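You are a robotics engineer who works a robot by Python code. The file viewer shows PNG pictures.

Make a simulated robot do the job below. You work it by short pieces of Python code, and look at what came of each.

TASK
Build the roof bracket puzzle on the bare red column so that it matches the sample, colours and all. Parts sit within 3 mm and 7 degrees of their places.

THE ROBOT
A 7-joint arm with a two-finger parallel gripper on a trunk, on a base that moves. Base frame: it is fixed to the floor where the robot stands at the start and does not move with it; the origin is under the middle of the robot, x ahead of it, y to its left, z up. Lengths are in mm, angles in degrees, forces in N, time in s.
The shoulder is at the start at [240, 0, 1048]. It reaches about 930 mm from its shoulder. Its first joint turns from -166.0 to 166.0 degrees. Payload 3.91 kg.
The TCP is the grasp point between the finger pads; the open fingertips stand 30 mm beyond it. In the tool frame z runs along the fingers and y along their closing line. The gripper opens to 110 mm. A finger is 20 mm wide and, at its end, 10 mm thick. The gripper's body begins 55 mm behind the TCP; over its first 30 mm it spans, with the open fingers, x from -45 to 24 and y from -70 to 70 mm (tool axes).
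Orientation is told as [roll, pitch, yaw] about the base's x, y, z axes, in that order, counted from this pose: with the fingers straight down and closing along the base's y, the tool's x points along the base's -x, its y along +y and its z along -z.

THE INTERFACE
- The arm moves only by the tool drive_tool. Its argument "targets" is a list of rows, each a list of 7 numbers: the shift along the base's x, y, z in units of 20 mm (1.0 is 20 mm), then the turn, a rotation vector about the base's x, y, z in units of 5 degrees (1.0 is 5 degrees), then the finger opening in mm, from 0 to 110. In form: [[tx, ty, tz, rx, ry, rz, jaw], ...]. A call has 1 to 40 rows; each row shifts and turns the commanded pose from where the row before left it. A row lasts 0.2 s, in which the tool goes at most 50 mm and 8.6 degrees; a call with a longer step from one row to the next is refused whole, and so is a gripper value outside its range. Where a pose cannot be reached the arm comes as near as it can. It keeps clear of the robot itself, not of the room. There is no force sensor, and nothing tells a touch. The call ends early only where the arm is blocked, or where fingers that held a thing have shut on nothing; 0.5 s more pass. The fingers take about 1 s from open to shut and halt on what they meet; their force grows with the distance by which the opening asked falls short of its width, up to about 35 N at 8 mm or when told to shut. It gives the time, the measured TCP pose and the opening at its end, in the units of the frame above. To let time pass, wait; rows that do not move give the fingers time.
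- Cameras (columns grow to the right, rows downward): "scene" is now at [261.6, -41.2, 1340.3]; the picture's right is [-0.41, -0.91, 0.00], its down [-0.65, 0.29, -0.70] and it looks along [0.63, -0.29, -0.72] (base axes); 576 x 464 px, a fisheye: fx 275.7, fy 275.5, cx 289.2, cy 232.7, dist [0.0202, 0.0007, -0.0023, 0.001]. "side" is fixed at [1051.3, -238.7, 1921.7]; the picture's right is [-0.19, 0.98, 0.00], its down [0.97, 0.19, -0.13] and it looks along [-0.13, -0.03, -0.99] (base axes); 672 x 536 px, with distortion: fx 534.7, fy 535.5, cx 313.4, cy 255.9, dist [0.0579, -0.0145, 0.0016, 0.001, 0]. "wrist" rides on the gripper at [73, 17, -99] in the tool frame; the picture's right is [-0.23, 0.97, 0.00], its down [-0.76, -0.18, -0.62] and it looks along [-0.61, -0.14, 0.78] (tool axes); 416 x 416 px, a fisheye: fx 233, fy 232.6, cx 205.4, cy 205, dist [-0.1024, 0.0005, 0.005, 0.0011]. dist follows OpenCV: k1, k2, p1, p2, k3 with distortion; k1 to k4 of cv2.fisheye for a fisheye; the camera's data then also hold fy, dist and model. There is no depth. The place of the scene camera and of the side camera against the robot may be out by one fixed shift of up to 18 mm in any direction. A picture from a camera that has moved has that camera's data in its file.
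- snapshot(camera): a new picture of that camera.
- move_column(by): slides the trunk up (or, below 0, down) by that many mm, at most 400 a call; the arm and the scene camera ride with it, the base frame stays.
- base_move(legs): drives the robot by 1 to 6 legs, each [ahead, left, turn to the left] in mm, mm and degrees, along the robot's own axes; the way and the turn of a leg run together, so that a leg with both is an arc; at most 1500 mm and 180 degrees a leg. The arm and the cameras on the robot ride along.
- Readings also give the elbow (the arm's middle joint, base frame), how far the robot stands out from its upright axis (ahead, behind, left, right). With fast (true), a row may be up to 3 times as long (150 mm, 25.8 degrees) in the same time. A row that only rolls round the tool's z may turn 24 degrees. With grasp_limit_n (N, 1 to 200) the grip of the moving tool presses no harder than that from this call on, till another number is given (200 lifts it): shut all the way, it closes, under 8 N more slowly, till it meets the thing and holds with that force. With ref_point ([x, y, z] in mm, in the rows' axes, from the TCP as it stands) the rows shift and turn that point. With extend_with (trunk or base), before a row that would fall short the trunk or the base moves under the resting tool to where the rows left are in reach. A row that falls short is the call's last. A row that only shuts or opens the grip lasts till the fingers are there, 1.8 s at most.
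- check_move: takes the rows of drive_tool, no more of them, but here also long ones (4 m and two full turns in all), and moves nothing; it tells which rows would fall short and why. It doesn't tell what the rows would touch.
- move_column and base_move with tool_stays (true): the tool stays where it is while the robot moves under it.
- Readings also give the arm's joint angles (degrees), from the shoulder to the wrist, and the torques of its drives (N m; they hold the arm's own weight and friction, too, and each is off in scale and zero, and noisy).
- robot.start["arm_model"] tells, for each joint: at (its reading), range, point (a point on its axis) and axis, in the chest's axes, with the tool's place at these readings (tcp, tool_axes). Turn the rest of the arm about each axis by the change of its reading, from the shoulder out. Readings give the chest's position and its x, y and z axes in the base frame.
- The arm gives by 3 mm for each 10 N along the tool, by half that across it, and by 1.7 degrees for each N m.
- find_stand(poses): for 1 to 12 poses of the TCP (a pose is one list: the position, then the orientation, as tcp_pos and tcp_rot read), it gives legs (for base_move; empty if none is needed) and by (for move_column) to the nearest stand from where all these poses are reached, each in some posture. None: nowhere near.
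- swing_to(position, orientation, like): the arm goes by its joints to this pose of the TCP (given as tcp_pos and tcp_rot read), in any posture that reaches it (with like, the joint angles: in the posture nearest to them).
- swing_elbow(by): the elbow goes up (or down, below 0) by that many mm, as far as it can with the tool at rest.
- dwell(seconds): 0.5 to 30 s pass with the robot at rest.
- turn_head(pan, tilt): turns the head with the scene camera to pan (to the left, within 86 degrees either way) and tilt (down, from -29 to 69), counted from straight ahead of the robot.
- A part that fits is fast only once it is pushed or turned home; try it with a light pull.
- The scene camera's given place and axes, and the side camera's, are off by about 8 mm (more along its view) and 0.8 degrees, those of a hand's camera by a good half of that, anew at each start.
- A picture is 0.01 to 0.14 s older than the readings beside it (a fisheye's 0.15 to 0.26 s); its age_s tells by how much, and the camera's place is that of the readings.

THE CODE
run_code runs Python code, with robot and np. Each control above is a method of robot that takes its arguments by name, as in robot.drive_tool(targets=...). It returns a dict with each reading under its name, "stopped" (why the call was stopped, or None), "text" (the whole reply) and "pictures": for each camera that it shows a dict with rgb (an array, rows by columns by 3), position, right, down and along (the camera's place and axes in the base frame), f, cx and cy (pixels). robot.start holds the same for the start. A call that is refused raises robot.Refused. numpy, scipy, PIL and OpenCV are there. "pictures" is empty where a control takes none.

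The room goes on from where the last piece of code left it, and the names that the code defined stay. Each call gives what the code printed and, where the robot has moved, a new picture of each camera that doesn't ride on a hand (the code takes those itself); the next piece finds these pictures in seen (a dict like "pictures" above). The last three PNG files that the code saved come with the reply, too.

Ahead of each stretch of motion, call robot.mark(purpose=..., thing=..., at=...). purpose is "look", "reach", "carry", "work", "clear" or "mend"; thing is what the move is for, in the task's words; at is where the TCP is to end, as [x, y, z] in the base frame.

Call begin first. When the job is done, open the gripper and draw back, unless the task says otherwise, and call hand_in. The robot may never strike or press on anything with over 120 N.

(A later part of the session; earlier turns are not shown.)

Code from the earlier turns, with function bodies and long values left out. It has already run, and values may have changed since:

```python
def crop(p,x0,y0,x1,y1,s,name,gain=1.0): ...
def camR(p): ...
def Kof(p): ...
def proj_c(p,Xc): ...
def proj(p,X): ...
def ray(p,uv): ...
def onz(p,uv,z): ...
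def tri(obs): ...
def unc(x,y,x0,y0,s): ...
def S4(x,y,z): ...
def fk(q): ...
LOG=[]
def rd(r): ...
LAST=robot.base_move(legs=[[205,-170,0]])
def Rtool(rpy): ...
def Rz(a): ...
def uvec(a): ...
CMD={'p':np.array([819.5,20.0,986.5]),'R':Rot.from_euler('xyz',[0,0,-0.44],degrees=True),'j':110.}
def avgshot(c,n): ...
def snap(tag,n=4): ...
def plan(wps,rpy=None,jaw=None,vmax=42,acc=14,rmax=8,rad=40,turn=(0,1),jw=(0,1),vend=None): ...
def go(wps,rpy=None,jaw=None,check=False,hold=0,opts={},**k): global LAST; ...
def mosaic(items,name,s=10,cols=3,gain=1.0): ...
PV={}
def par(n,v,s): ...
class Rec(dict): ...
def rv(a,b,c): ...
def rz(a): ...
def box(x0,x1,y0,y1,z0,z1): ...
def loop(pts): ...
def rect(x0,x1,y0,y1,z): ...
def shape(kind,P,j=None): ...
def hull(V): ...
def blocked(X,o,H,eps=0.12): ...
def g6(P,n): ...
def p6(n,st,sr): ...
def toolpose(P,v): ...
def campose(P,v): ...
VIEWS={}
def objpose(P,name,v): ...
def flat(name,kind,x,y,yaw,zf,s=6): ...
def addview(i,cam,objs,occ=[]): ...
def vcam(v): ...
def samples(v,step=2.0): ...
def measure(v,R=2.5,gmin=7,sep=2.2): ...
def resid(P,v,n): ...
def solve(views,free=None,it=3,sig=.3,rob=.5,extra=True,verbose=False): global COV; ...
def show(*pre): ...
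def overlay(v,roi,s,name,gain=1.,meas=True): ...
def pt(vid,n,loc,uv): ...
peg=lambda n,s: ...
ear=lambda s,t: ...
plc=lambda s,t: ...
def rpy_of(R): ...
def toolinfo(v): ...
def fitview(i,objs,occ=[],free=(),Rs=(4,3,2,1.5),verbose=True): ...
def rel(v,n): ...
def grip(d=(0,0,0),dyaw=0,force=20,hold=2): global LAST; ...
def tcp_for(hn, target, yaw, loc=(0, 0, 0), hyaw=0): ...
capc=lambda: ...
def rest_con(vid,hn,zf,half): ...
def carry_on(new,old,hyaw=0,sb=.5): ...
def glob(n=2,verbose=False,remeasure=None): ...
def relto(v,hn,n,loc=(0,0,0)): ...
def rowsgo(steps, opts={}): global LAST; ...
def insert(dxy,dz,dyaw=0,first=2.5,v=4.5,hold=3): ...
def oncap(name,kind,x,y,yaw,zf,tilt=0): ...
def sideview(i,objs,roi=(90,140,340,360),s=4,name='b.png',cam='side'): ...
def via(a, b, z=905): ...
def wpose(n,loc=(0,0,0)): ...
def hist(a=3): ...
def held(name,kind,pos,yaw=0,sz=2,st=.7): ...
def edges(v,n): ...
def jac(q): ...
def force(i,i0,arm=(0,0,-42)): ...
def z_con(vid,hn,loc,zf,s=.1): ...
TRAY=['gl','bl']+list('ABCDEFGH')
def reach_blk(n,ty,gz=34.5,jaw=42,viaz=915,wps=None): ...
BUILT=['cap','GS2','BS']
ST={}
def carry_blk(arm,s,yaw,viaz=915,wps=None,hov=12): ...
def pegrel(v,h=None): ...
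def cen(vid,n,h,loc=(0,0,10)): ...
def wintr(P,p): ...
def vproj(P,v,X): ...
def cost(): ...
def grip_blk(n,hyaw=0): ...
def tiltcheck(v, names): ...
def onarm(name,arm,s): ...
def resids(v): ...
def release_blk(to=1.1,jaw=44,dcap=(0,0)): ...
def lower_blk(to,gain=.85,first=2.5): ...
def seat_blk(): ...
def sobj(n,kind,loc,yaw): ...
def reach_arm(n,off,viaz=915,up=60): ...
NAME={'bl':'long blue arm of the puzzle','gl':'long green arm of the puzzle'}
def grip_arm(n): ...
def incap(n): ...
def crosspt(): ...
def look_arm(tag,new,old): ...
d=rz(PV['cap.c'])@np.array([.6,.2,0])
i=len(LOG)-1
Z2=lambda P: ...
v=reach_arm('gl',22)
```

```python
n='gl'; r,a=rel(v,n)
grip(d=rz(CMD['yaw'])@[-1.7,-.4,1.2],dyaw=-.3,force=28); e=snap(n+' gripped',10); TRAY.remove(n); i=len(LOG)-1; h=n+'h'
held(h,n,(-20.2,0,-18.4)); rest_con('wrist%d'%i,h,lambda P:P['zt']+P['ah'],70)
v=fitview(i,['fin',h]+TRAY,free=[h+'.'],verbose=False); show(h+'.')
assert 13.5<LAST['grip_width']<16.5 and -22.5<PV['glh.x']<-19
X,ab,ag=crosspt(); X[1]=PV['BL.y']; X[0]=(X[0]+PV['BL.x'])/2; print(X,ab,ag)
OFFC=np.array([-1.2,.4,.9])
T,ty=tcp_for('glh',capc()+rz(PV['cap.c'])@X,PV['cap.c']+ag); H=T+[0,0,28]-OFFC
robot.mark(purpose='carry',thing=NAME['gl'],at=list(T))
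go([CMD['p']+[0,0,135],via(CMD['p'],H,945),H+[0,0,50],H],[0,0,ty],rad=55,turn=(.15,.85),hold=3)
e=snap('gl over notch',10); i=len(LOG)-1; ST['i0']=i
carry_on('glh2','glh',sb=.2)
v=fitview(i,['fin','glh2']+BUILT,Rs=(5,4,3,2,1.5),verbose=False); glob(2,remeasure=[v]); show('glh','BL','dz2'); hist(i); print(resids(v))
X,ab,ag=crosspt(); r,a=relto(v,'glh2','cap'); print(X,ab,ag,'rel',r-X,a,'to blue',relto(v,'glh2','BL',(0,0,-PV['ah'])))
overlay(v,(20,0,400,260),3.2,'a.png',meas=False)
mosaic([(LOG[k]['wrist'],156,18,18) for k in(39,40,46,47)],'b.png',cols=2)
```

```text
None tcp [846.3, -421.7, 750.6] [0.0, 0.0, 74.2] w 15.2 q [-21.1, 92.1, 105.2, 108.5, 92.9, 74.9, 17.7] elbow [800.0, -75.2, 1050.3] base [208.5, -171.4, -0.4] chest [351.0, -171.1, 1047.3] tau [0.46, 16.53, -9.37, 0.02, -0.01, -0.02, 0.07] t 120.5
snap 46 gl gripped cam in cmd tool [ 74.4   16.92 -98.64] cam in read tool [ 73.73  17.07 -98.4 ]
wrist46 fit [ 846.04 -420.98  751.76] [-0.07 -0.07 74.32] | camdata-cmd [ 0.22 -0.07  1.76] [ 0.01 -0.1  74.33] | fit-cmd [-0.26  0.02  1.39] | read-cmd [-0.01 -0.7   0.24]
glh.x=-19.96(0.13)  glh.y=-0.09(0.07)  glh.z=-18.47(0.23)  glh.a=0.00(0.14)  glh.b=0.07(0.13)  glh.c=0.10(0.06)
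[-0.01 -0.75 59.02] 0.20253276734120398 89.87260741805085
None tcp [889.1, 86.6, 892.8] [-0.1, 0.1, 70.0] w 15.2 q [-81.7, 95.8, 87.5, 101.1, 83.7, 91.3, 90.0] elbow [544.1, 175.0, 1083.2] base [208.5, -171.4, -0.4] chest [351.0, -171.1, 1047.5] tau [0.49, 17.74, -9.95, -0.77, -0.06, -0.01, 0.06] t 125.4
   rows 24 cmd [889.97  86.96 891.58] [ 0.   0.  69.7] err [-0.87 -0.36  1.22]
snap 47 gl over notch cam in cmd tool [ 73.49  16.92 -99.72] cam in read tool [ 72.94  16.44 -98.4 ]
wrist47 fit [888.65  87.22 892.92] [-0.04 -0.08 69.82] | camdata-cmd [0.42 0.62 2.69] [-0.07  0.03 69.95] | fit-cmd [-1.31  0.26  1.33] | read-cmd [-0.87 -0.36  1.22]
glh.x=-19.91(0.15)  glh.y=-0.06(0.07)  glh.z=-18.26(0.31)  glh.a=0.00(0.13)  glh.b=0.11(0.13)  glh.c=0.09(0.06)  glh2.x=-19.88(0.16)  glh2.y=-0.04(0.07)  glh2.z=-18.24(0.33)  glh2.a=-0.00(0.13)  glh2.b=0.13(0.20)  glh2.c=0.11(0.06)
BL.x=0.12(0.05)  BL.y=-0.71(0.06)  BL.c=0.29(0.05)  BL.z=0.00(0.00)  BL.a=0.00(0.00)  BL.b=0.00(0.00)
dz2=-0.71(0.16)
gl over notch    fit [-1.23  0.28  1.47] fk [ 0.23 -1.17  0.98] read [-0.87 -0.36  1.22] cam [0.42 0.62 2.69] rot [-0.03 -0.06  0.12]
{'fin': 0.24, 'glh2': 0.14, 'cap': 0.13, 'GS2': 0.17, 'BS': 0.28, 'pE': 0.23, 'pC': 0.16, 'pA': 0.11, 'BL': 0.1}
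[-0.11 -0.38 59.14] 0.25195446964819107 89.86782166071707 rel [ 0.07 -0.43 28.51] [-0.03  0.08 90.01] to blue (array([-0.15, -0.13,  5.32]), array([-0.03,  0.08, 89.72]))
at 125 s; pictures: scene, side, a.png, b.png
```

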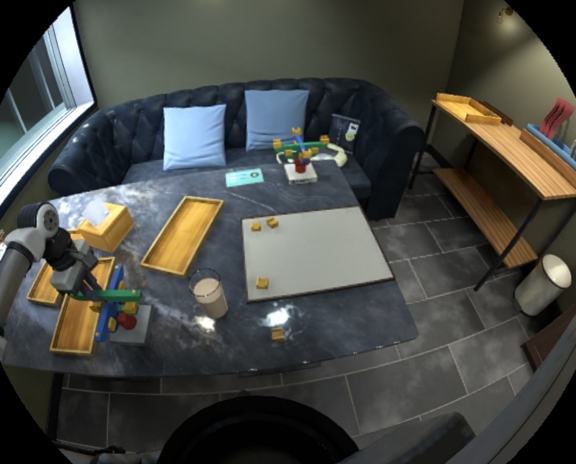

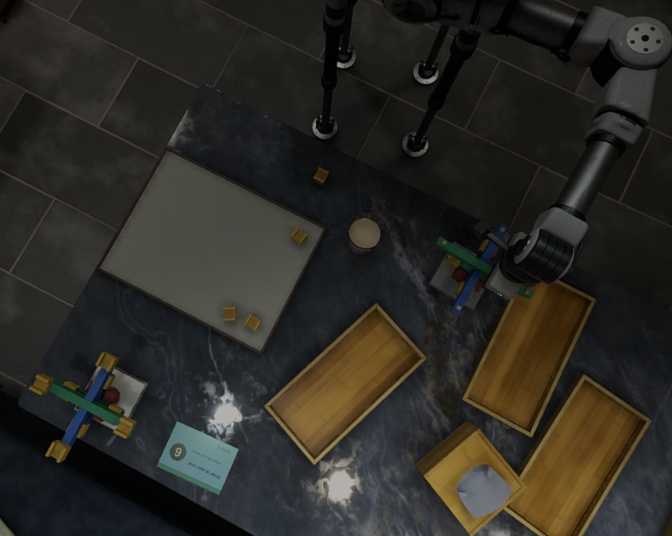

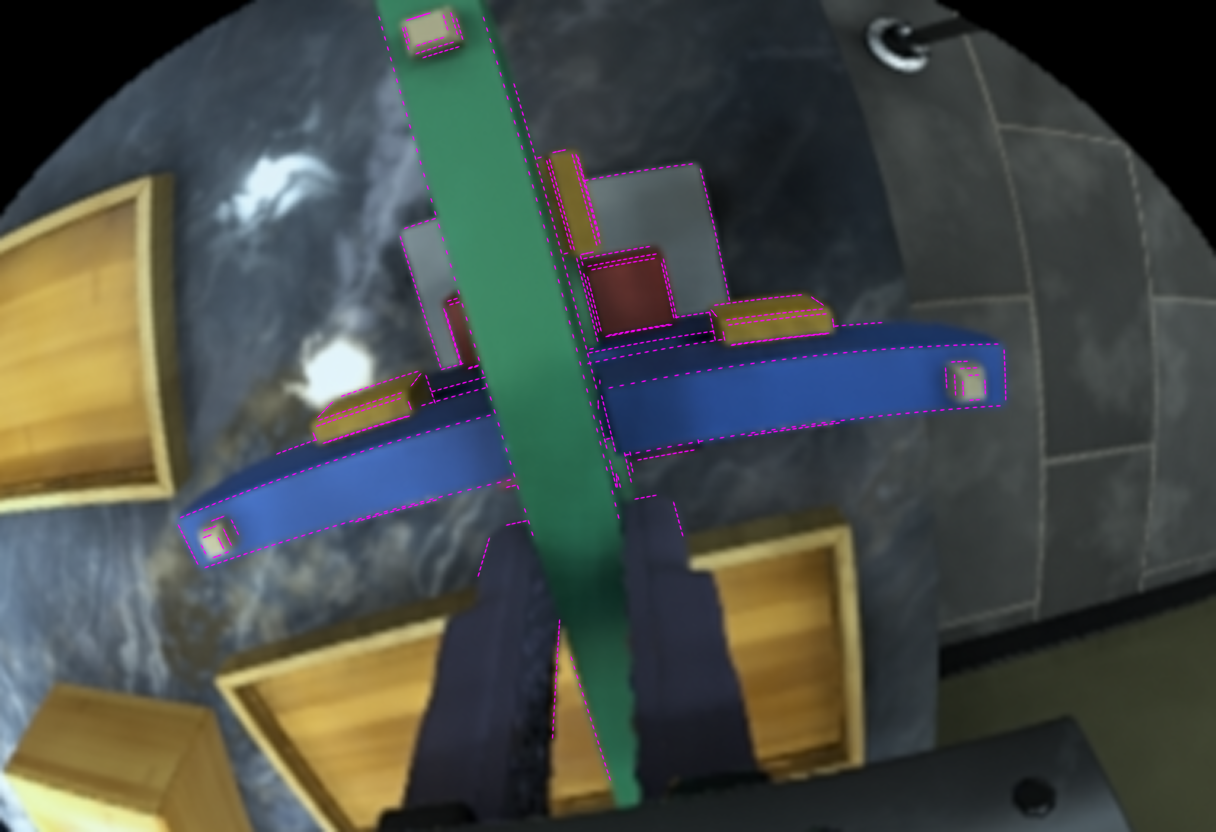

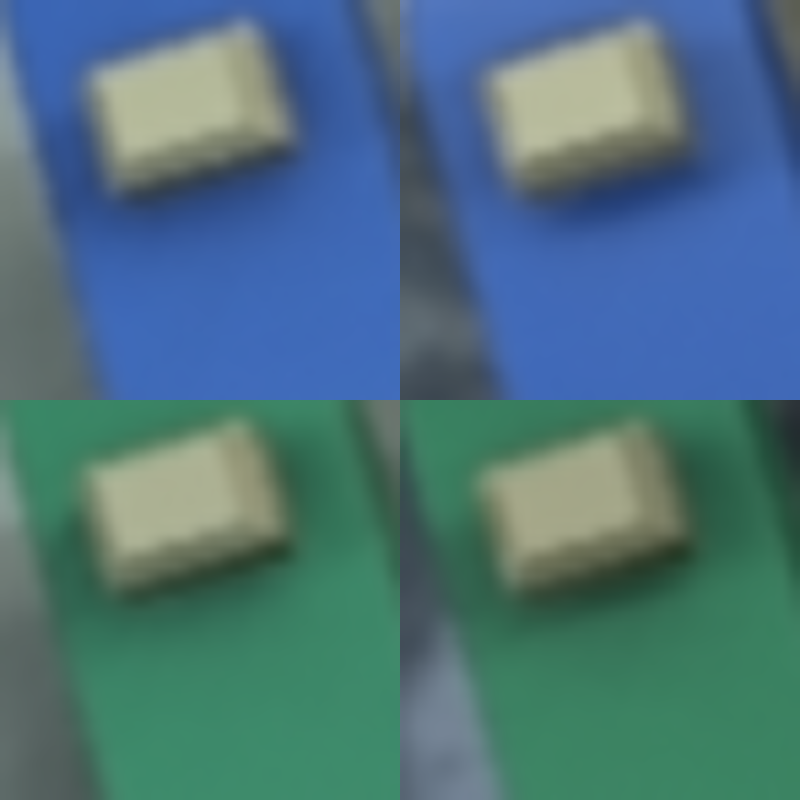

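```python
def fnow(arm=(-20,0,-42)):
    LOG.append({'last':LAST}); F=force(len(LOG)-1,ST['i0'],rz(CMD['yaw'])@np.array(arm,float)); LOG.pop(); print('force',F); return F
rowsgo([(0,0,-2.7,0,0)]*3); F=fnow(); assert F[2]<2.5
rowsgo([(0,0,-3.2,0,0)]*2+[(0,0,0,0,0)]*3)
v=look_arm('gl in notch','glh3','glh2'); print('to blue',relto(v,'glh3','BL',(0,0,-PV['ah'])),relto(v,'glh2','BL',(0,0,-PV['ah'])))
```

```text
None tcp [889.5, 87.0, 884.3] [-0.1, 0.1, 70.0] w 15.2 q [-81.7, 95.2, 88.2, 101.2, 84.4, 90.7, 89.9] elbow [540.6, 175.8, 1082.7] base [208.5, -171.4, -0.4] chest [351.1, -171.1, 1047.5] tau [0.08, 17.22, -9.92, -0.37, 0.03, -0.09, 0.05] t 126.3
   cmd [889.97  86.96 883.48] 69.70164624840461 err [-0.47  0.04  0.82]
force [-0.17 -0.28  0.77]
None tcp [889.5, 86.4, 879.3] [-0.1, 0.1, 70.0] w 15.2 q [-81.7, 94.8, 88.8, 101.3, 85.0, 90.2, 89.9] elbow [538.3, 176.9, 1077.6] base [208.5, -171.4, -0.4] chest [351.1, -171.1, 1047.5] tau [0.34, 17.83, -10.0, -0.59, -0.06, 0.01, 0.07] t 127.4
   cmd [889.97  86.96 877.08] 69.70164624840461 err [-0.47 -0.56  2.22]
snap 48 gl in notch cam in cmd tool [ 73.75  17.89 -98.42] cam in read tool [ 73.14  17.86 -96.1 ]
wrist48 fit [888.76  87.14 878.35] [-0.01 -0.04 69.85] | camdata-cmd [-0.72  0.82  1.4 ] [-0.03  0.02 70.02] | fit-cmd [-1.21  0.18  1.26] | read-cmd [-0.47 -0.56  2.22]
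glh3.x=-19.82(0.13)  glh3.y=-0.04(0.05)  glh3.z=-18.18(0.15)  glh3.a=0.01(0.13)  glh3.b=0.24(0.26)  glh3.c=0.10(0.06)
{'fin': 0.25, 'glh3': 0.16, 'cap': 0.16, 'GS2': 0.51, 'BS': 0.19, 'pE': 0.29, 'pC': 0.21, 'pA': 0.1, 'BL': 0.1}
rel [ 0.13 -0.45 13.86] [ 0.    0.2  90.03] force [ 0.14 -0.   -0.2 ]
to blue (array([-0.11, -0.2 , -9.33]), array([ 0.  ,  0.2 , 89.74])) (array([-0.1 , -0.22, -9.39]), array([-0.01,  0.09, 89.75]))
at 127 s; pictures: scene, side, a.png
```

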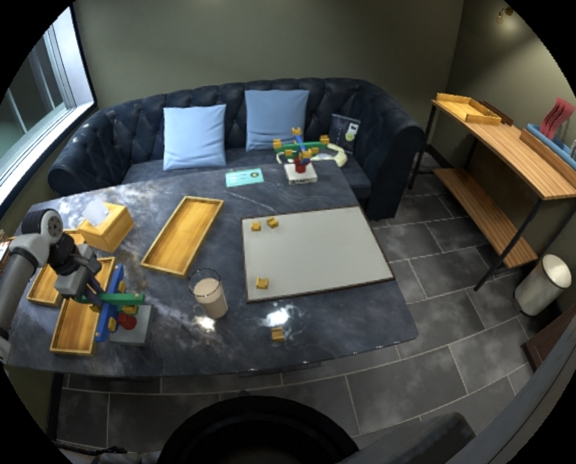

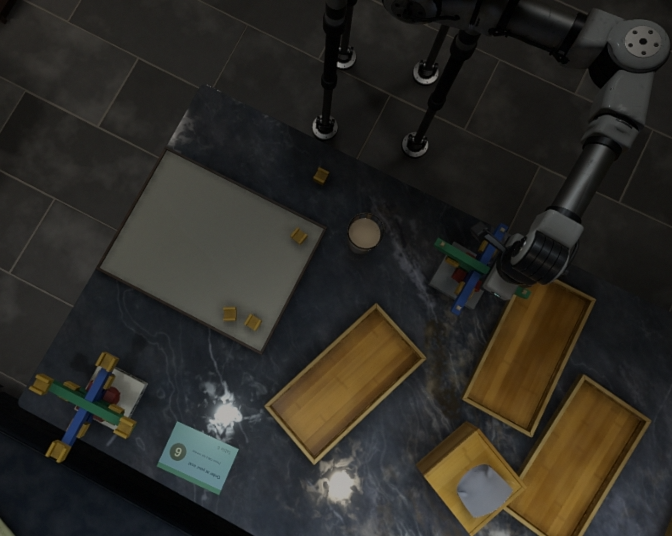

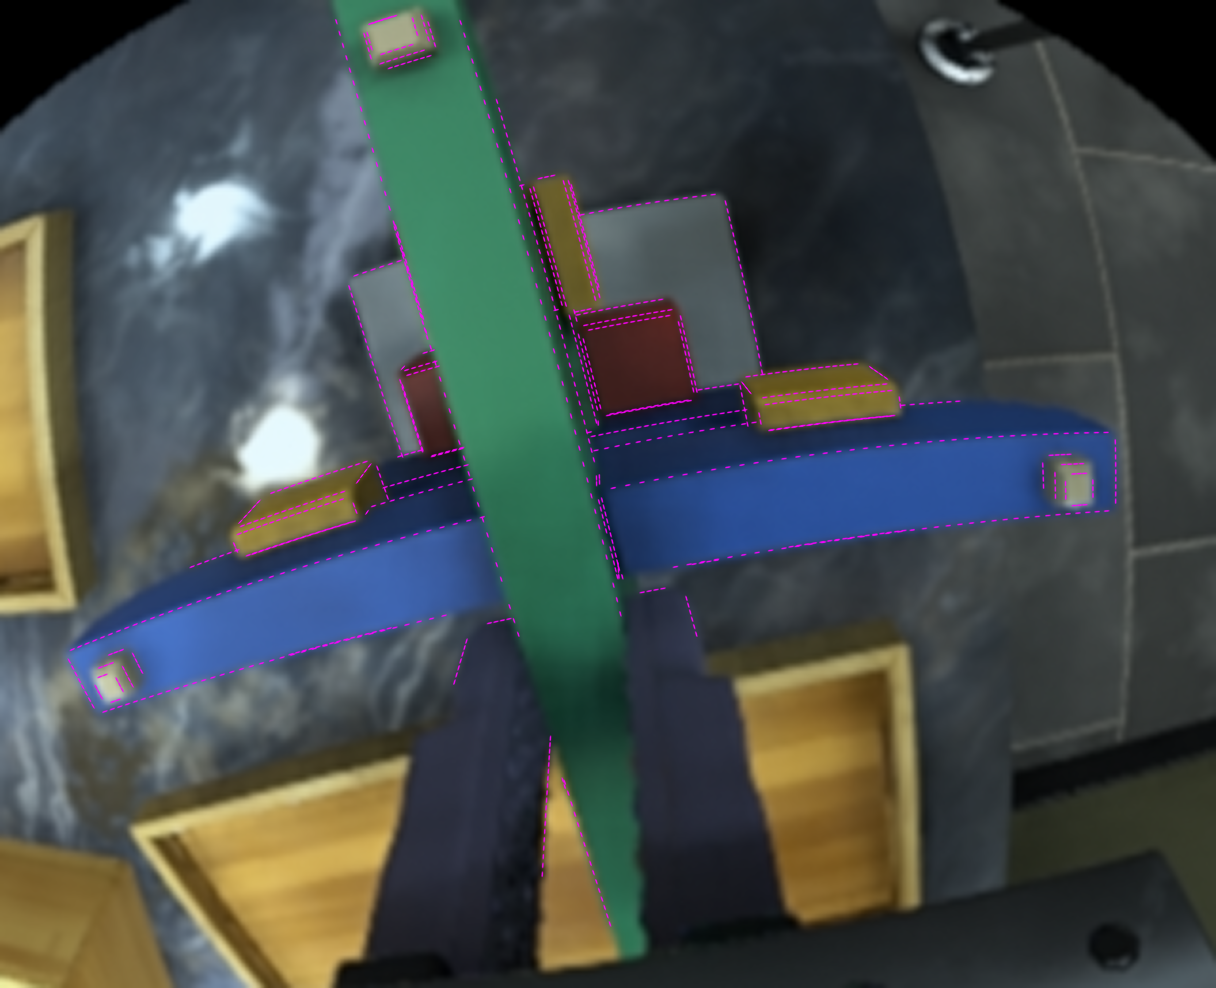

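```python
VIEWS.pop('wrist48')
d=rz(PV['cap.c'])@np.array([0,.22,0])
rowsgo([(d[0],d[1],-1,0,0),(0,0,-1.7,0,0),(0,0,-1.8,0,0)]); F=fnow()
if F[2]<2.5:
    rowsgo([(0,0,-2.2,0,0)]*2); F=fnow()
    if F[2]<2.5: rowsgo([(0,0,-2.7,0,0)]*2+[(0,0,0,0,0)]*3)
v=look_arm('gl down','glh4','glh3'); print('to blue',relto(v,'glh4','BL',(0,0,-PV['ah'])))
```

```text
None tcp [890.5, 86.6, 873.0] [-0.1, 0.1, 70.0] w 15.2 q [-81.6, 93.1, 88.6, 101.3, 86.6, 90.7, 89.7] elbow [539.1, 178.5, 1072.9] base [208.5, -171.4, -0.4] chest [349.9, -170.7, 1051.7] tau [0.37, 17.22, -9.84, -0.16, -0.01, -0.08, 0.04] t 128.4
   cmd [890.04  87.17 872.58] 69.70164624840461 err [ 0.46 -0.57  0.42]
force [-0.24 -0.    0.9 ]
None tcp [889.3, 85.3, 869.4] [-0.1, 0.1, 70.0] w 15.2 q [-81.6, 92.8, 89.0, 101.6, 87.0, 90.4, 89.6] elbow [539.8, 177.7, 1066.1] base [208.5, -171.4, -0.4] chest [349.9, -170.7, 1051.7] tau [0.3, 16.99, -9.93, -0.38, -0.1, -0.1, 0.1] t 129.2
   cmd [890.04  87.17 868.18] 69.70164624840461 err [-0.74 -1.87  1.22]
force [-0.19  0.23  0.8 ]
None tcp [889.3, 86.6, 863.3] [-0.1, 0.1, 70.0] w 15.2 q [-81.7, 92.5, 89.5, 101.6, 87.4, 90.0, 89.7] elbow [538.7, 178.2, 1064.8] base [208.5, -171.4, -0.4] chest [349.9, -170.7, 1051.7] tau [0.43, 17.45, -10.12, -0.42, -0.07, 0.03, 0.08] t 130.3
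   cmd [890.04  87.17 862.78] 69.70164624840461 err [-0.74 -0.57  0.52]
snap 49 gl down cam in cmd tool [ 74.5   17.91 -99.32] cam in read tool [ 73.8   17.62 -98.7 ]
wrist49 fit [888.28  87.36 864.09] [-0.2  -0.1  70.02] | camdata-cmd [-1.11  0.03  2.2 ] [-0.01  0.09 70.05] | fit-cmd [-1.76  0.2   1.3 ] | read-cmd [-0.74 -0.57  0.52]
glh4.x=-19.80(0.13)  glh4.y=-0.04(0.05)  glh4.z=-18.18(0.15)  glh4.a=0.01(0.13)  glh4.b=0.25(0.26)  glh4.c=0.09(0.06)
{'fin': 0.17, 'glh4': 0.14, 'cap': 0.22, 'GS2': 0.53, 'BS': 0.13, 'pB': 0.08, 'pE': 0.36, 'pC': 0.25, 'pA': 0.18, 'BL': 0.19}
rel [-0.28 -0.37 -0.43] [-0.19  0.15 90.18] force [ 0.16  0.15 -0.06]
to blue (array([ -0.44,  -0.1 , -23.61]), array([-0.19,  0.15, 89.89]))
at 130 s; pictures: scene, side, a.png
```

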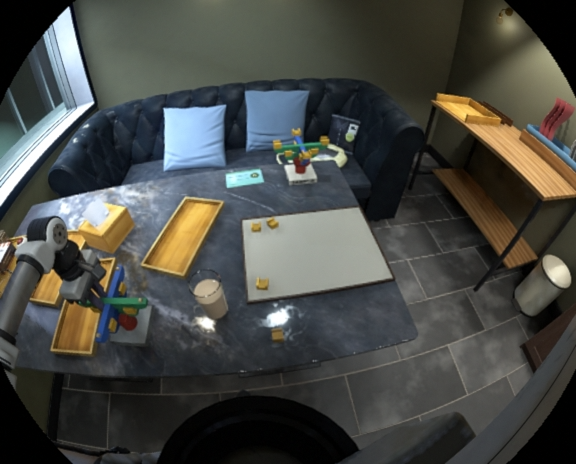

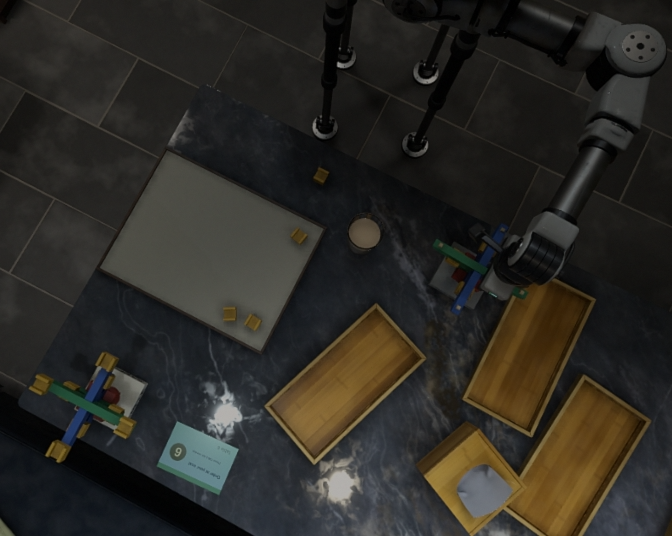

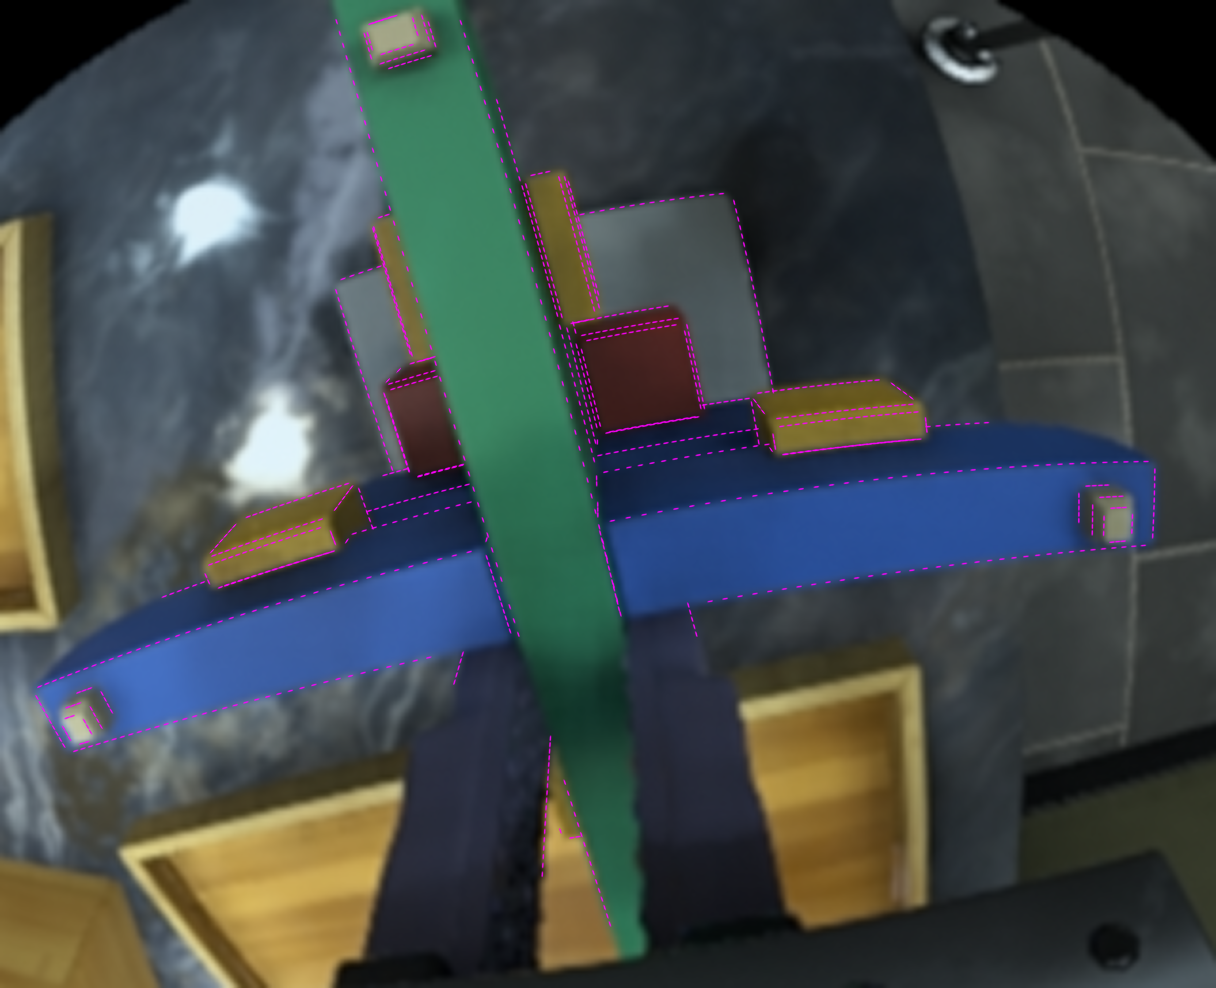

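```python
VIEWS.pop('wrist49')
robot.mark(purpose='clear',thing=NAME['gl'],at=list(CMD['p']))
rowsgo([(0,0,0,0,44)])
e=snap('gl released',8); i=len(LOG)-1
oncap('BL2','bl',PV['BL.x'],PV['BL.y'],0,Z2); PV['BL2.c']=PV['BL.c']; oncap('GL','gl',-.4,-.75,90,Z2); BUILT.remove('BL'); BUILT+=['BL2','GL']
v=fitview(i,BUILT,free=['BL2.','GL.'],verbose=False); glob(1,remeasure=[v]); show('BL','GL','dz2'); print(resids(v)); o=tiltcheck(v,['BL2','GL'])
overlay(v,(20,0,400,260),3.2,'a.png',meas=False)
assert abs(PV['GL.x'])<1 and resids(v)['GL']<.4 and resids(v)['BL2']<.4 and abs(o['GL'][2])<1
ey=rz(PV['cap.c'])[:,1]; p0=CMD['p']
print([ (n,wpose(n)) for n in 'DFGH'])
OFF=np.array([.0,.0,1.0])
v=reach_blk('F',103,jaw=44,wps=lambda G:[p0+2.5*ey+[0,0,10],p0+2.5*ey+[0,0,70],via(p0,G,925),G+[0,0,105],G])
```

```text
None tcp [889.3, 86.6, 863.4] [-0.1, 0.1, 70.0] w 44.0 q [-81.7, 92.5, 89.5, 101.6, 87.4, 90.0, 89.7] elbow [538.7, 178.2, 1064.8] base [208.5, -171.4, -0.4] chest [349.8, -170.7, 1051.7] tau [0.3, 17.3, -9.83, -0.38, -0.04, -0.03, 0.07] t 131.3
   cmd [890.04  87.17 862.78] 69.70164624840461 err [-0.74 -0.57  0.62]
snap 50 gl released cam in cmd tool [ 74.41  17.94 -99.42] cam in read tool [ 73.7   17.65 -98.7 ]
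wrist50 fit [888.51  87.42 864.39] [ 0.05 -0.01 70.07] | camdata-cmd [-1.11  0.13  2.3 ] [-0.01  0.09 70.05] | fit-cmd [-1.54  0.26  1.61] | read-cmd [-0.74 -0.57  0.62]
BL.x=0.12(0.05)  BL.y=-0.76(0.06)  BL.c=0.26(0.05)  BL.z=0.00(0.00)  BL.a=0.00(0.00)  BL.b=0.00(0.00)  BL2.x=-0.32(0.07)  BL2.y=-0.60(0.08)  BL2.c=0.10(0.06)  BL2.z=0.00(0.00)  BL2.a=0.00(0.00)  BL2.b=0.00(0.00)
GL.x=-0.26(0.08)  GL.y=-0.58(0.09)  GL.c=0.16(0.07)  GL.z=0.00(0.00)  GL.a=0.00(0.00)  GL.b=0.00(0.00)
dz2=-0.61(0.15)
{'cap': 0.16, 'GS2': 0.52, 'BS': 0.18, 'pB': 0.35, 'pE': 0.28, 'pC': 0.16, 'pA': 0.14, 'BL2': 0.13, 'GL': 0.17}
  moved? BL2 [ 0.53 -0.08  0.19  0.19  0.4   0.17]
  moved? GL [ 0.03 -0.1  -0.73  0.26  0.65 -0.1 ]
[('D', (array([ 867.61, -305.97,  710.28]), np.float64(-27.991004328901546))), ('F', (array([1068.06, -420.46,  710.28]), np.float64(102.50513201789161))), ('G', (array([1076.08, -366.44,  710.28]), np.float64(-20.011751933755487))), ('H', (array([ 718.87, -284.33,  702.9 ]), np.float64(74.9486128996547)))]
None tcp [1067.9, -422.1, 744.6] [0.1, 0.1, 102.7] w 44.0 q [-5.1, 85.4, 100.2, 53.7, 87.6, 79.1, 28.2] elbow [813.4, -176.4, 1017.1] base [208.5, -171.4, -0.4] chest [349.8, -170.7, 1051.7] tau [0.28, 23.43, -7.67, -0.18, -0.02, 0.0, 0.08] t 136.2
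   rows 24 cmd [1068.06 -420.46  743.78] [  0.     0.   102.61] err [-0.16 -1.64  0.82]
snap 51 F at grasp cam in cmd tool [ 73.89  17.1  -98.22] cam in read tool [ 72.47  16.87 -97.24]
wrist51 fit [1066.83 -420.9   745.28] [  0.07   0.07 102.72] | camdata-cmd [-0.15  0.23  1.13] [  0.08   0.05 102.73] | fit-cmd [-1.23 -0.45  1.51] | read-cmd [-0.16 -1.64  0.82]
(array([  0.2 ,  -1.32, -34.98]), array([-0.06, -0.07, -0.19])) res 0.22278599148947648 192
at 136 s; pictures: scene, side, a.png, c.png
```

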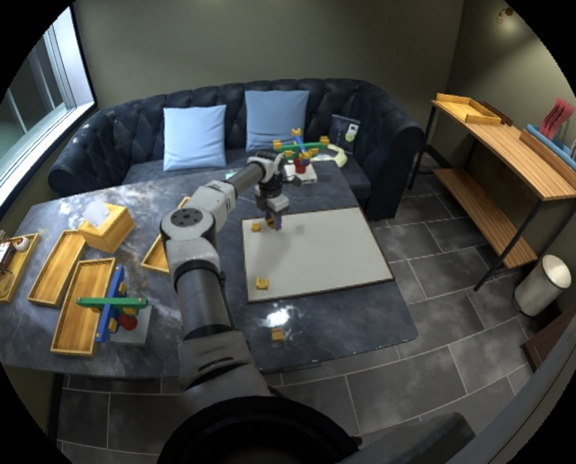

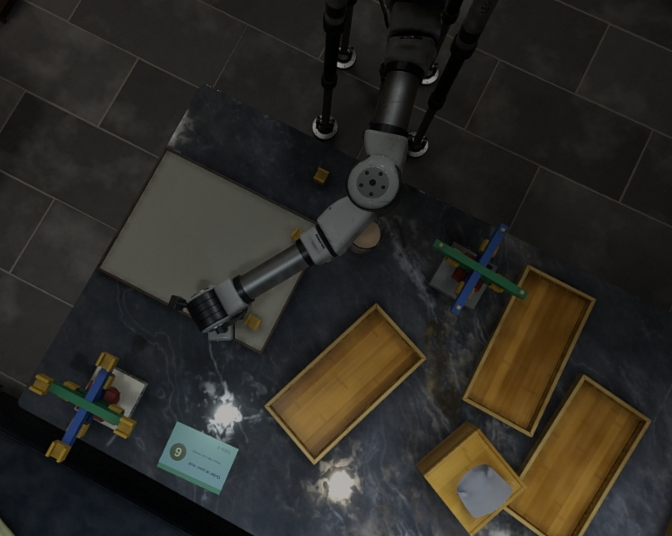

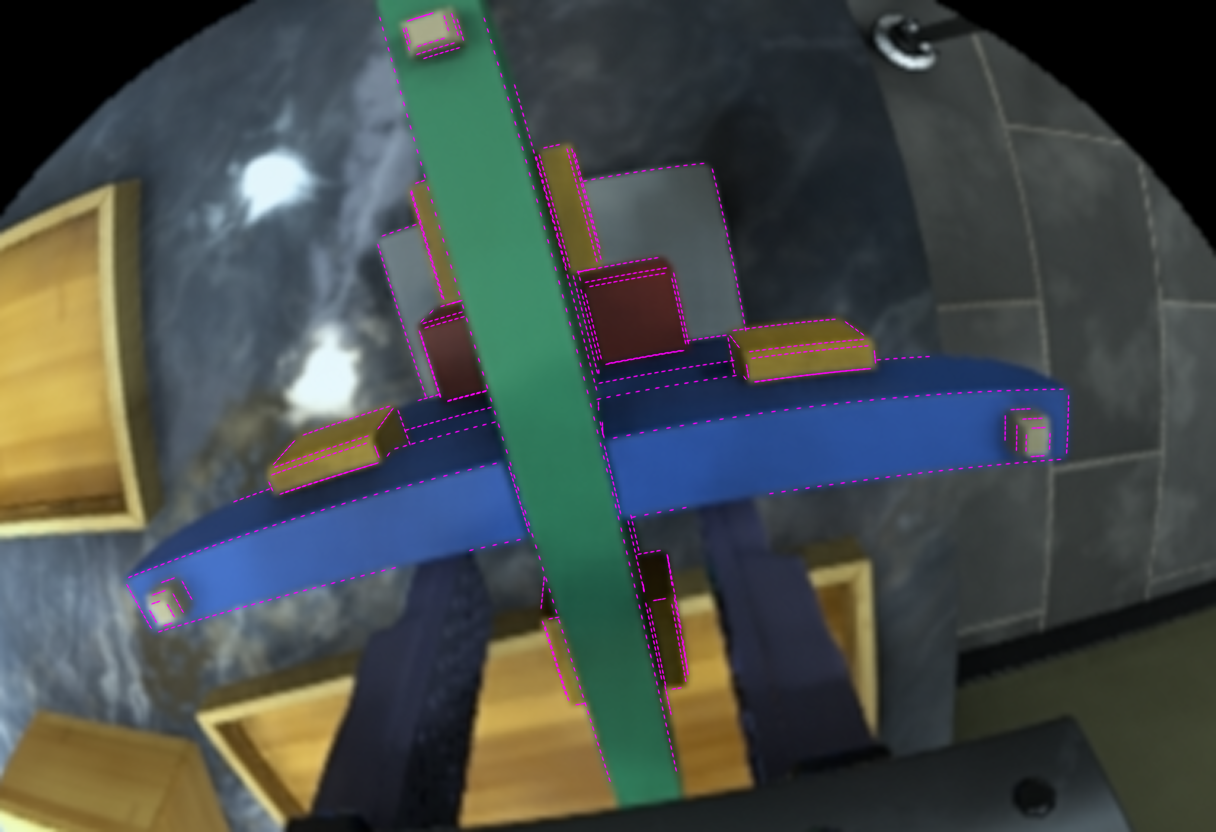

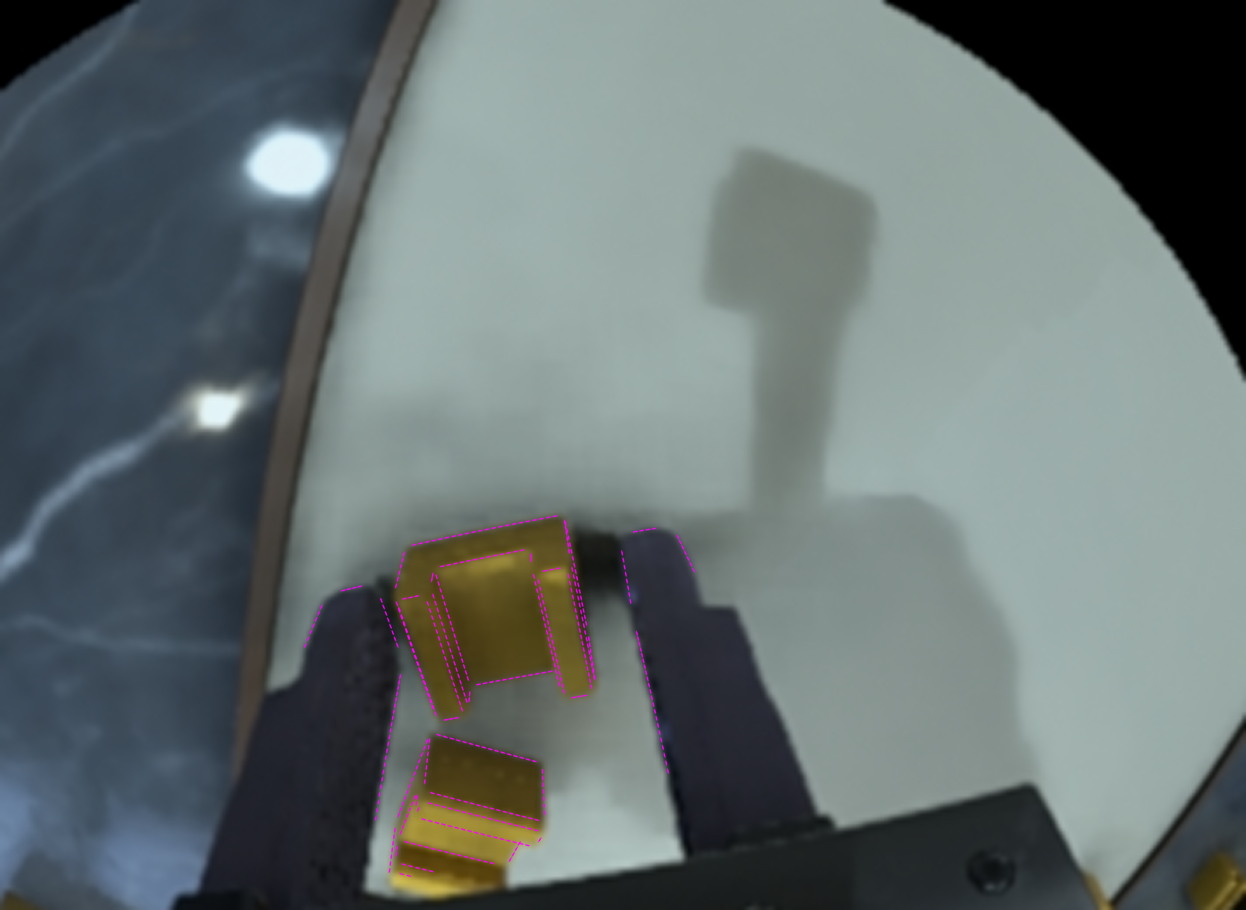

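```python
OFFC=np.array([-1.3,.3,1.2])
grip_blk('F')
v=carry_blk('GL',1,70,viaz=935)
overlay(v,(20,0,400,260),3.2,'a.png',meas=False)
```

```text
None tcp [1067.9, -422.1, 744.7] [0.1, 0.1, 102.7] w 29.4 q [-5.1, 85.4, 100.2, 53.7, 87.6, 79.1, 28.2] elbow [813.4, -176.4, 1017.1] base [208.5, -171.4, -0.4] chest [349.8, -170.7, 1051.7] tau [0.33, 22.89, -7.55, -0.46, 0.01, -0.05, 0.06] t 138.6
snap 52 F gripped cam in cmd tool [ 73.89  17.1  -98.32] cam in read tool [ 72.47  16.87 -97.24]
wrist52 fit [1066.84 -420.27  745.11] [  0.09   0.05 102.72] | camdata-cmd [-0.14  0.22  1.22] [  0.07   0.06 102.73] | fit-cmd [-1.22  0.18  1.33] | read-cmd [-0.16 -1.64  0.92]
F_h.x=-0.14(0.16)  F_h.y=0.23(0.10)  F_h.z=-34.84(0.26)  F_h.a=-0.01(0.15)  F_h.b=-0.10(0.22)  F_h.c=-0.23(0.29)
None tcp [914.5, 151.8, 890.7] [0.3, 0.1, 70.8] w 29.4 q [-79.3, 95.1, 88.1, 87.6, 84.9, 92.4, 100.3] elbow [553.3, 174.1, 1078.8] base [208.5, -171.4, -0.4] chest [349.4, -169.7, 1047.3] tau [0.43, 19.12, -9.76, -0.52, -0.06, 0.02, 0.07] t 143.7
   rows 25 cmd [914.05 153.21 892.13] [ 0.    0.   70.32] err [ 0.45 -1.41 -1.43]
snap 53 F over peg cam in cmd tool [ 74.72  16.76 -98.17] cam in read tool [ 73.57  18.8  -99.37]
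wrist53 fit [913.43 152.4  892.2 ] [ 0.29  0.06 70.64] | camdata-cmd [-0.41 -0.3   1.11] [ 0.18  0.01 70.71] | fit-cmd [-0.62 -0.82  0.07] | read-cmd [ 0.45 -1.41 -1.43]
F_h.x=-0.10(0.15)  F_h.y=0.13(0.08)  F_h.z=-34.81(0.30)  F_h.a=-0.05(0.14)  F_h.b=-0.06(0.20)  F_h.c=-0.16(0.23)
F over peg       fit [-0.69 -0.79  0.13] fk [-1.14  0.03 -0.32] read [ 0.45 -1.41 -1.43] cam [-0.41 -0.3   1.11] rot [0.26 0.05 0.35]
block to peg [-0.87 -0.95 10.81] [ 0.21 -0.02  0.42] {'fin': 0.23, 'F_h': 0.18, 'cap': 0.15, 'GS2': 0.27, 'BS': 0.14, 'pB': 0.49, 'pE': 0.21, 'pC': 0.23, 'pA': 0.17, 'BL2': 0.16, 'GL': 0.14}
at 144 s; pictures: scene, side, a.png
```

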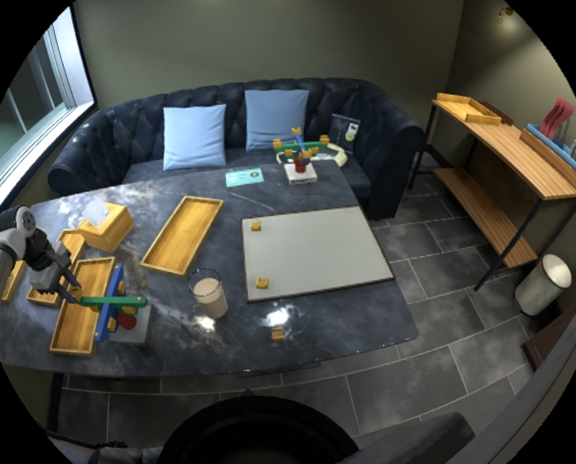

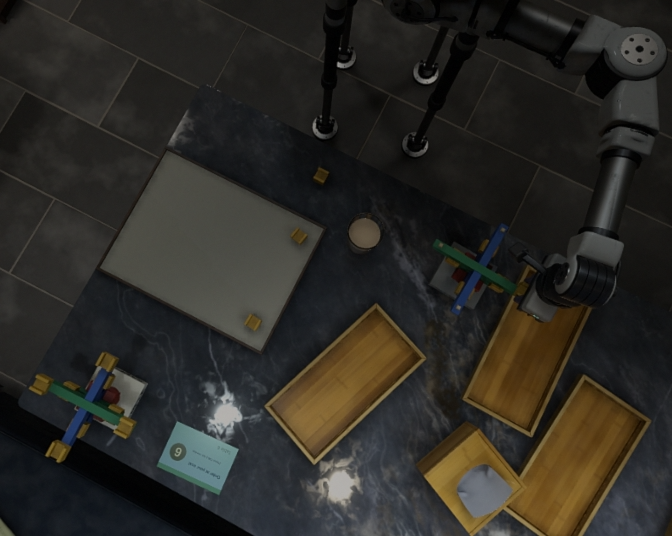

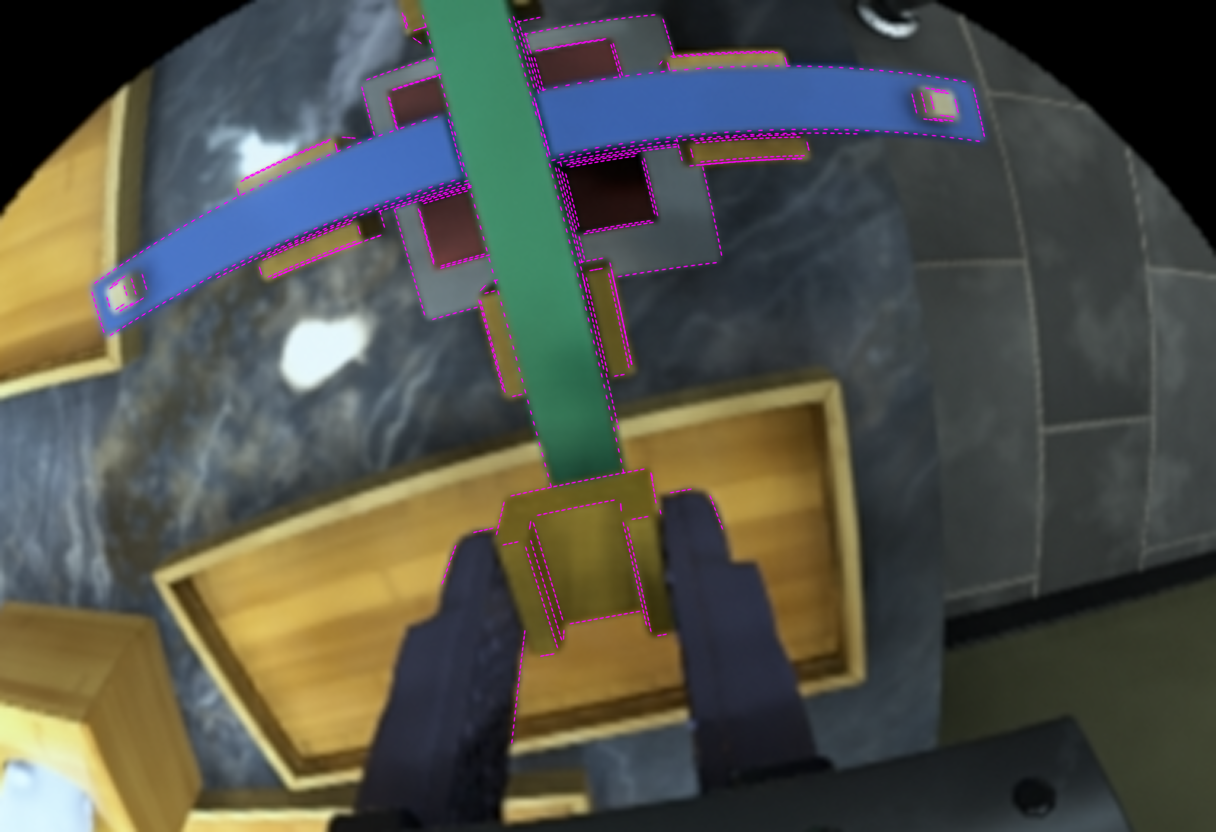

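```python
def seat_blk(first=1.5):
    v=lower_blk(4.0,first=first); rs=resids(v)
    assert np.abs(ST['r'][:2]).max()<1.1 and ST['r'][2]<5.2 and abs(ST['F'][2])<1.5 and rs[ST['arm']]<.4 and rs[ST['h']]<.45 and rs.get('cap',0)<.45
    F=ST['F'][:2]; c,a=wpose(ST['arm']); rc=(rz(a-PV['cap.c'])@[ST['r'][0],ST['r'][1],0])[:2]
    dc=np.where(np.abs(F)>.8,np.clip(F*.2,-.5,.5),0)-np.where(np.abs(rc)>.4,.6*rc,0)
    return release_blk(to=1.3,dcap=dc)
v=seat_blk()
overlay(v,(20,0,400,260),3.2,'b.png',meas=False)
```

```text
None tcp [914.4, 152.9, 886.0] [0.2, 0.1, 70.1] w 29.4 q [-79.4, 94.6, 88.5, 87.6, 85.3, 91.9, 101.0] elbow [554.0, 174.3, 1077.9] base [208.5, -171.4, -0.4] chest [349.4, -169.7, 1047.3] tau [0.32, 19.56, -9.65, -0.44, -0.04, -0.02, 0.06] t 145.2
   cmd [913.54 154.18 885.32] 69.96381186583396 err [ 0.86 -1.28  0.68]
snap 54 F lowered cam in cmd tool [ 74.61  16.68 -98.38] cam in read tool [ 73.83  18.45 -97.51]
wrist54 fit [912.9  154.11 886.06] [ 0.25  0.14 70.14] | camdata-cmd [-0.1  -0.55  1.18] [ 0.15  0.12 70.17] | fit-cmd [-0.64 -0.07  0.75] | read-cmd [ 0.86 -1.28  0.68]
block to peg [0.51 0.05 4.61] [ 0.2   0.08 -0.11] {'fin': 0.24, 'F_h': 0.2, 'cap': 0.12, 'GS2': 0.41, 'BS': 0.24, 'pB': 0.48, 'pE': 0.23, 'pC': 0.3, 'pA': 0.19, 'BL2': 0.17, 'GL': 0.13}
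force [-0.04 -0.15 -0.24]
None tcp [913.4, 152.4, 882.5] [0.2, 0.1, 70.1] w 29.4 q [-79.4, 94.4, 88.7, 87.9, 85.5, 91.7, 100.8] elbow [552.7, 175.6, 1074.8] base [208.5, -171.4, -0.4] chest [349.5, -169.7, 1047.3] tau [0.15, 18.9, -9.53, -0.23, 0.06, -0.06, 0.03] t 145.9
   cmd [913.43 153.89 882.  ] 69.96381186583396 err [-0.03 -1.49  0.5 ]
None tcp [913.3, 152.4, 882.5] [0.2, 0.0, 70.1] w 43.8 q [-79.4, 94.4, 88.7, 87.9, 85.5, 91.7, 100.8] elbow [552.7, 175.6, 1074.8] base [208.5, -171.4, -0.4] chest [349.4, -169.7, 1047.3] tau [0.48, 19.06, -9.7, -0.53, -0.01, -0.01, 0.08] t 146.7
   cmd [913.43 153.89 882.  ] 69.96381186583396 err [-0.13 -1.49  0.5 ]
snap 55 F released cam in cmd tool [ 74.5   16.61 -97.6 ] cam in read tool [ 73.01  17.51 -97.04]
wrist55 fit [912.49 153.12 882.97] [ 0.18  0.06 70.2 ] | camdata-cmd [ 0.06 -0.22  0.58] [ 0.13 -0.02 70.22] | fit-cmd [-0.94 -0.78  0.97] | read-cmd [-0.13 -1.49  0.5 ]
pF.x=-0.56(0.07)  pF.y=-0.12(0.09)  pF.c=0.22(0.26)
{'cap': 0.15, 'GS2': 0.45, 'BS': 0.23, 'pB': 0.46, 'pE': 0.29, 'pC': 0.26, 'pA': 0.18, 'BL2': 0.16, 'GL': 0.12, 'pF': 0.22}
  moved? pF [ 0.17  0.16 -0.33  1.23  0.01  0.62]
at 147 s; pictures: scene, side, b.png
```

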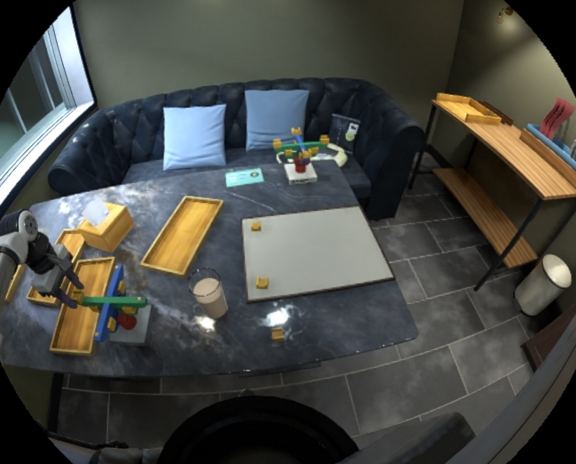

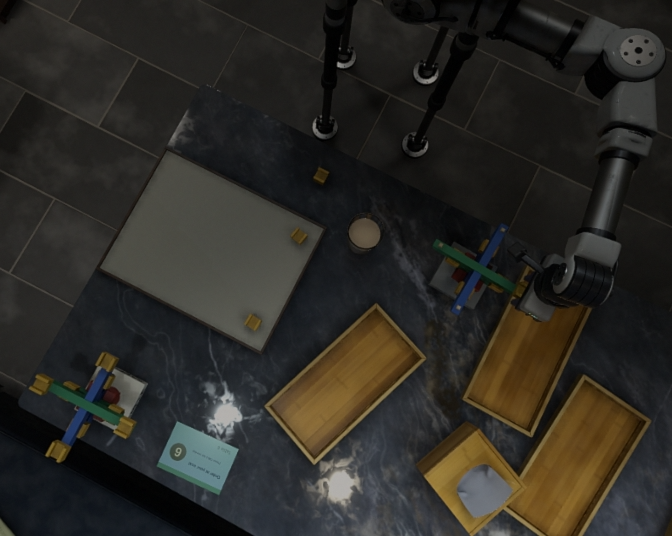

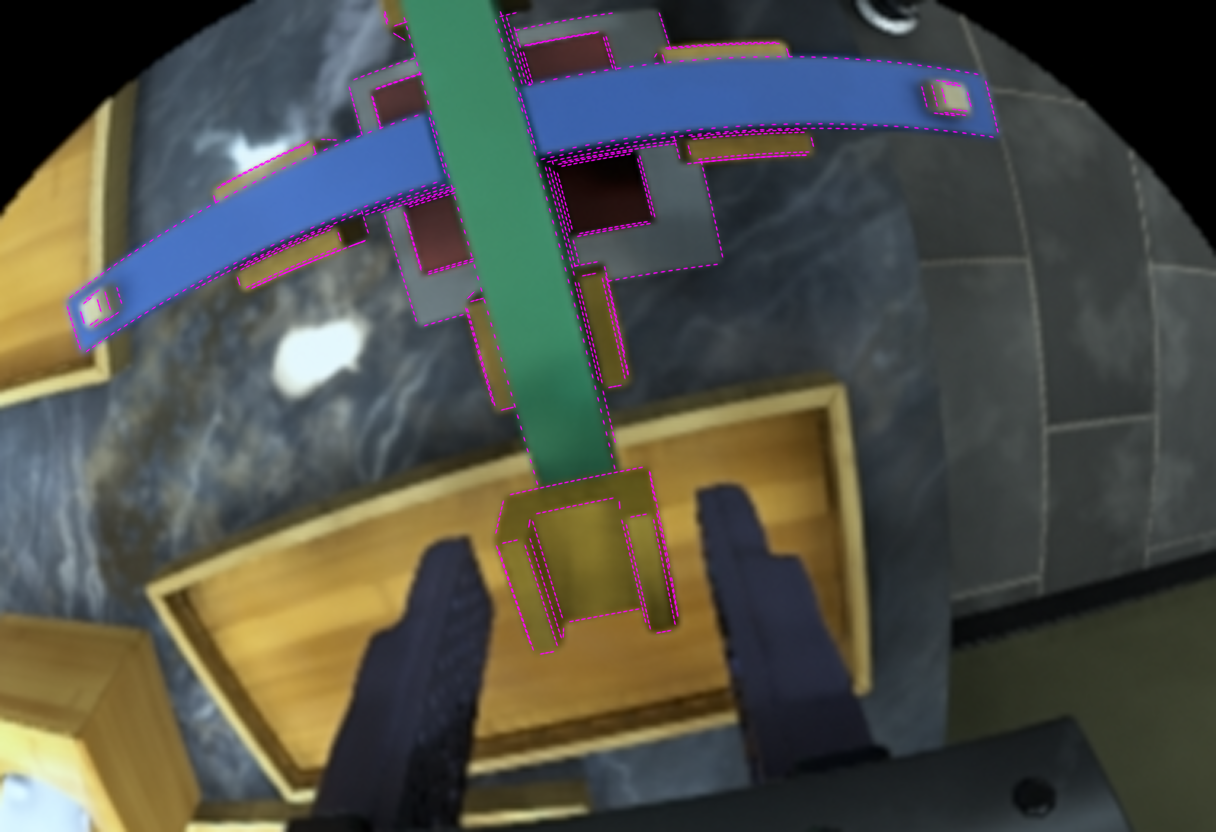

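```python
sideview(len(LOG)-1,TRAY,name='b.png')
p0=CMD['p']; G=wpose('H')[0]+[0,0,34]
go([p0+[0,0,62],G+[0,0,170],G],[0,0,75],44,rad=55,check=True)
v=reach_blk('H',75,gz=35.5,jaw=44,wps=lambda G:[p0+[0,0,62],G+[0,0,170],G])
```

```text
21 every row is in reach
None tcp [716.7, -285.5, 738.7] [0.0, -0.2, 75.0] w 43.8 q [-44.2, 95.2, 113.2, 140.6, 105.0, 71.6, 6.8] elbow [732.7, 54.5, 1069.9] base [208.5, -171.4, -0.4] chest [350.2, -170.4, 1046.2] tau [0.43, 12.5, -6.86, 1.41, 0.03, -0.08, 0.09] t 151.6
   rows 24 cmd [ 718.93 -284.29  737.49] [ 0.    0.   75.01] err [-2.23 -1.21  1.21]
snap 56 H at grasp cam in cmd tool [ 74.8   20.26 -98.71] cam in read tool [ 72.72  18.42 -97.75]
wrist56 fit [ 717.25 -283.99  739.  ] [-0.01 -0.23 74.91] | camdata-cmd [-2.71  0.63  2.14] [-0.07 -0.31 74.96] | fit-cmd [-1.68  0.3   1.52] | read-cmd [-2.23 -1.21  1.21]
(array([  0.04,  -1.71, -36.14]), array([ 0.12,  0.23, -0.68])) res 0.1836425847666301 183
at 152 s; pictures: scene, side, b.png, c.png
```

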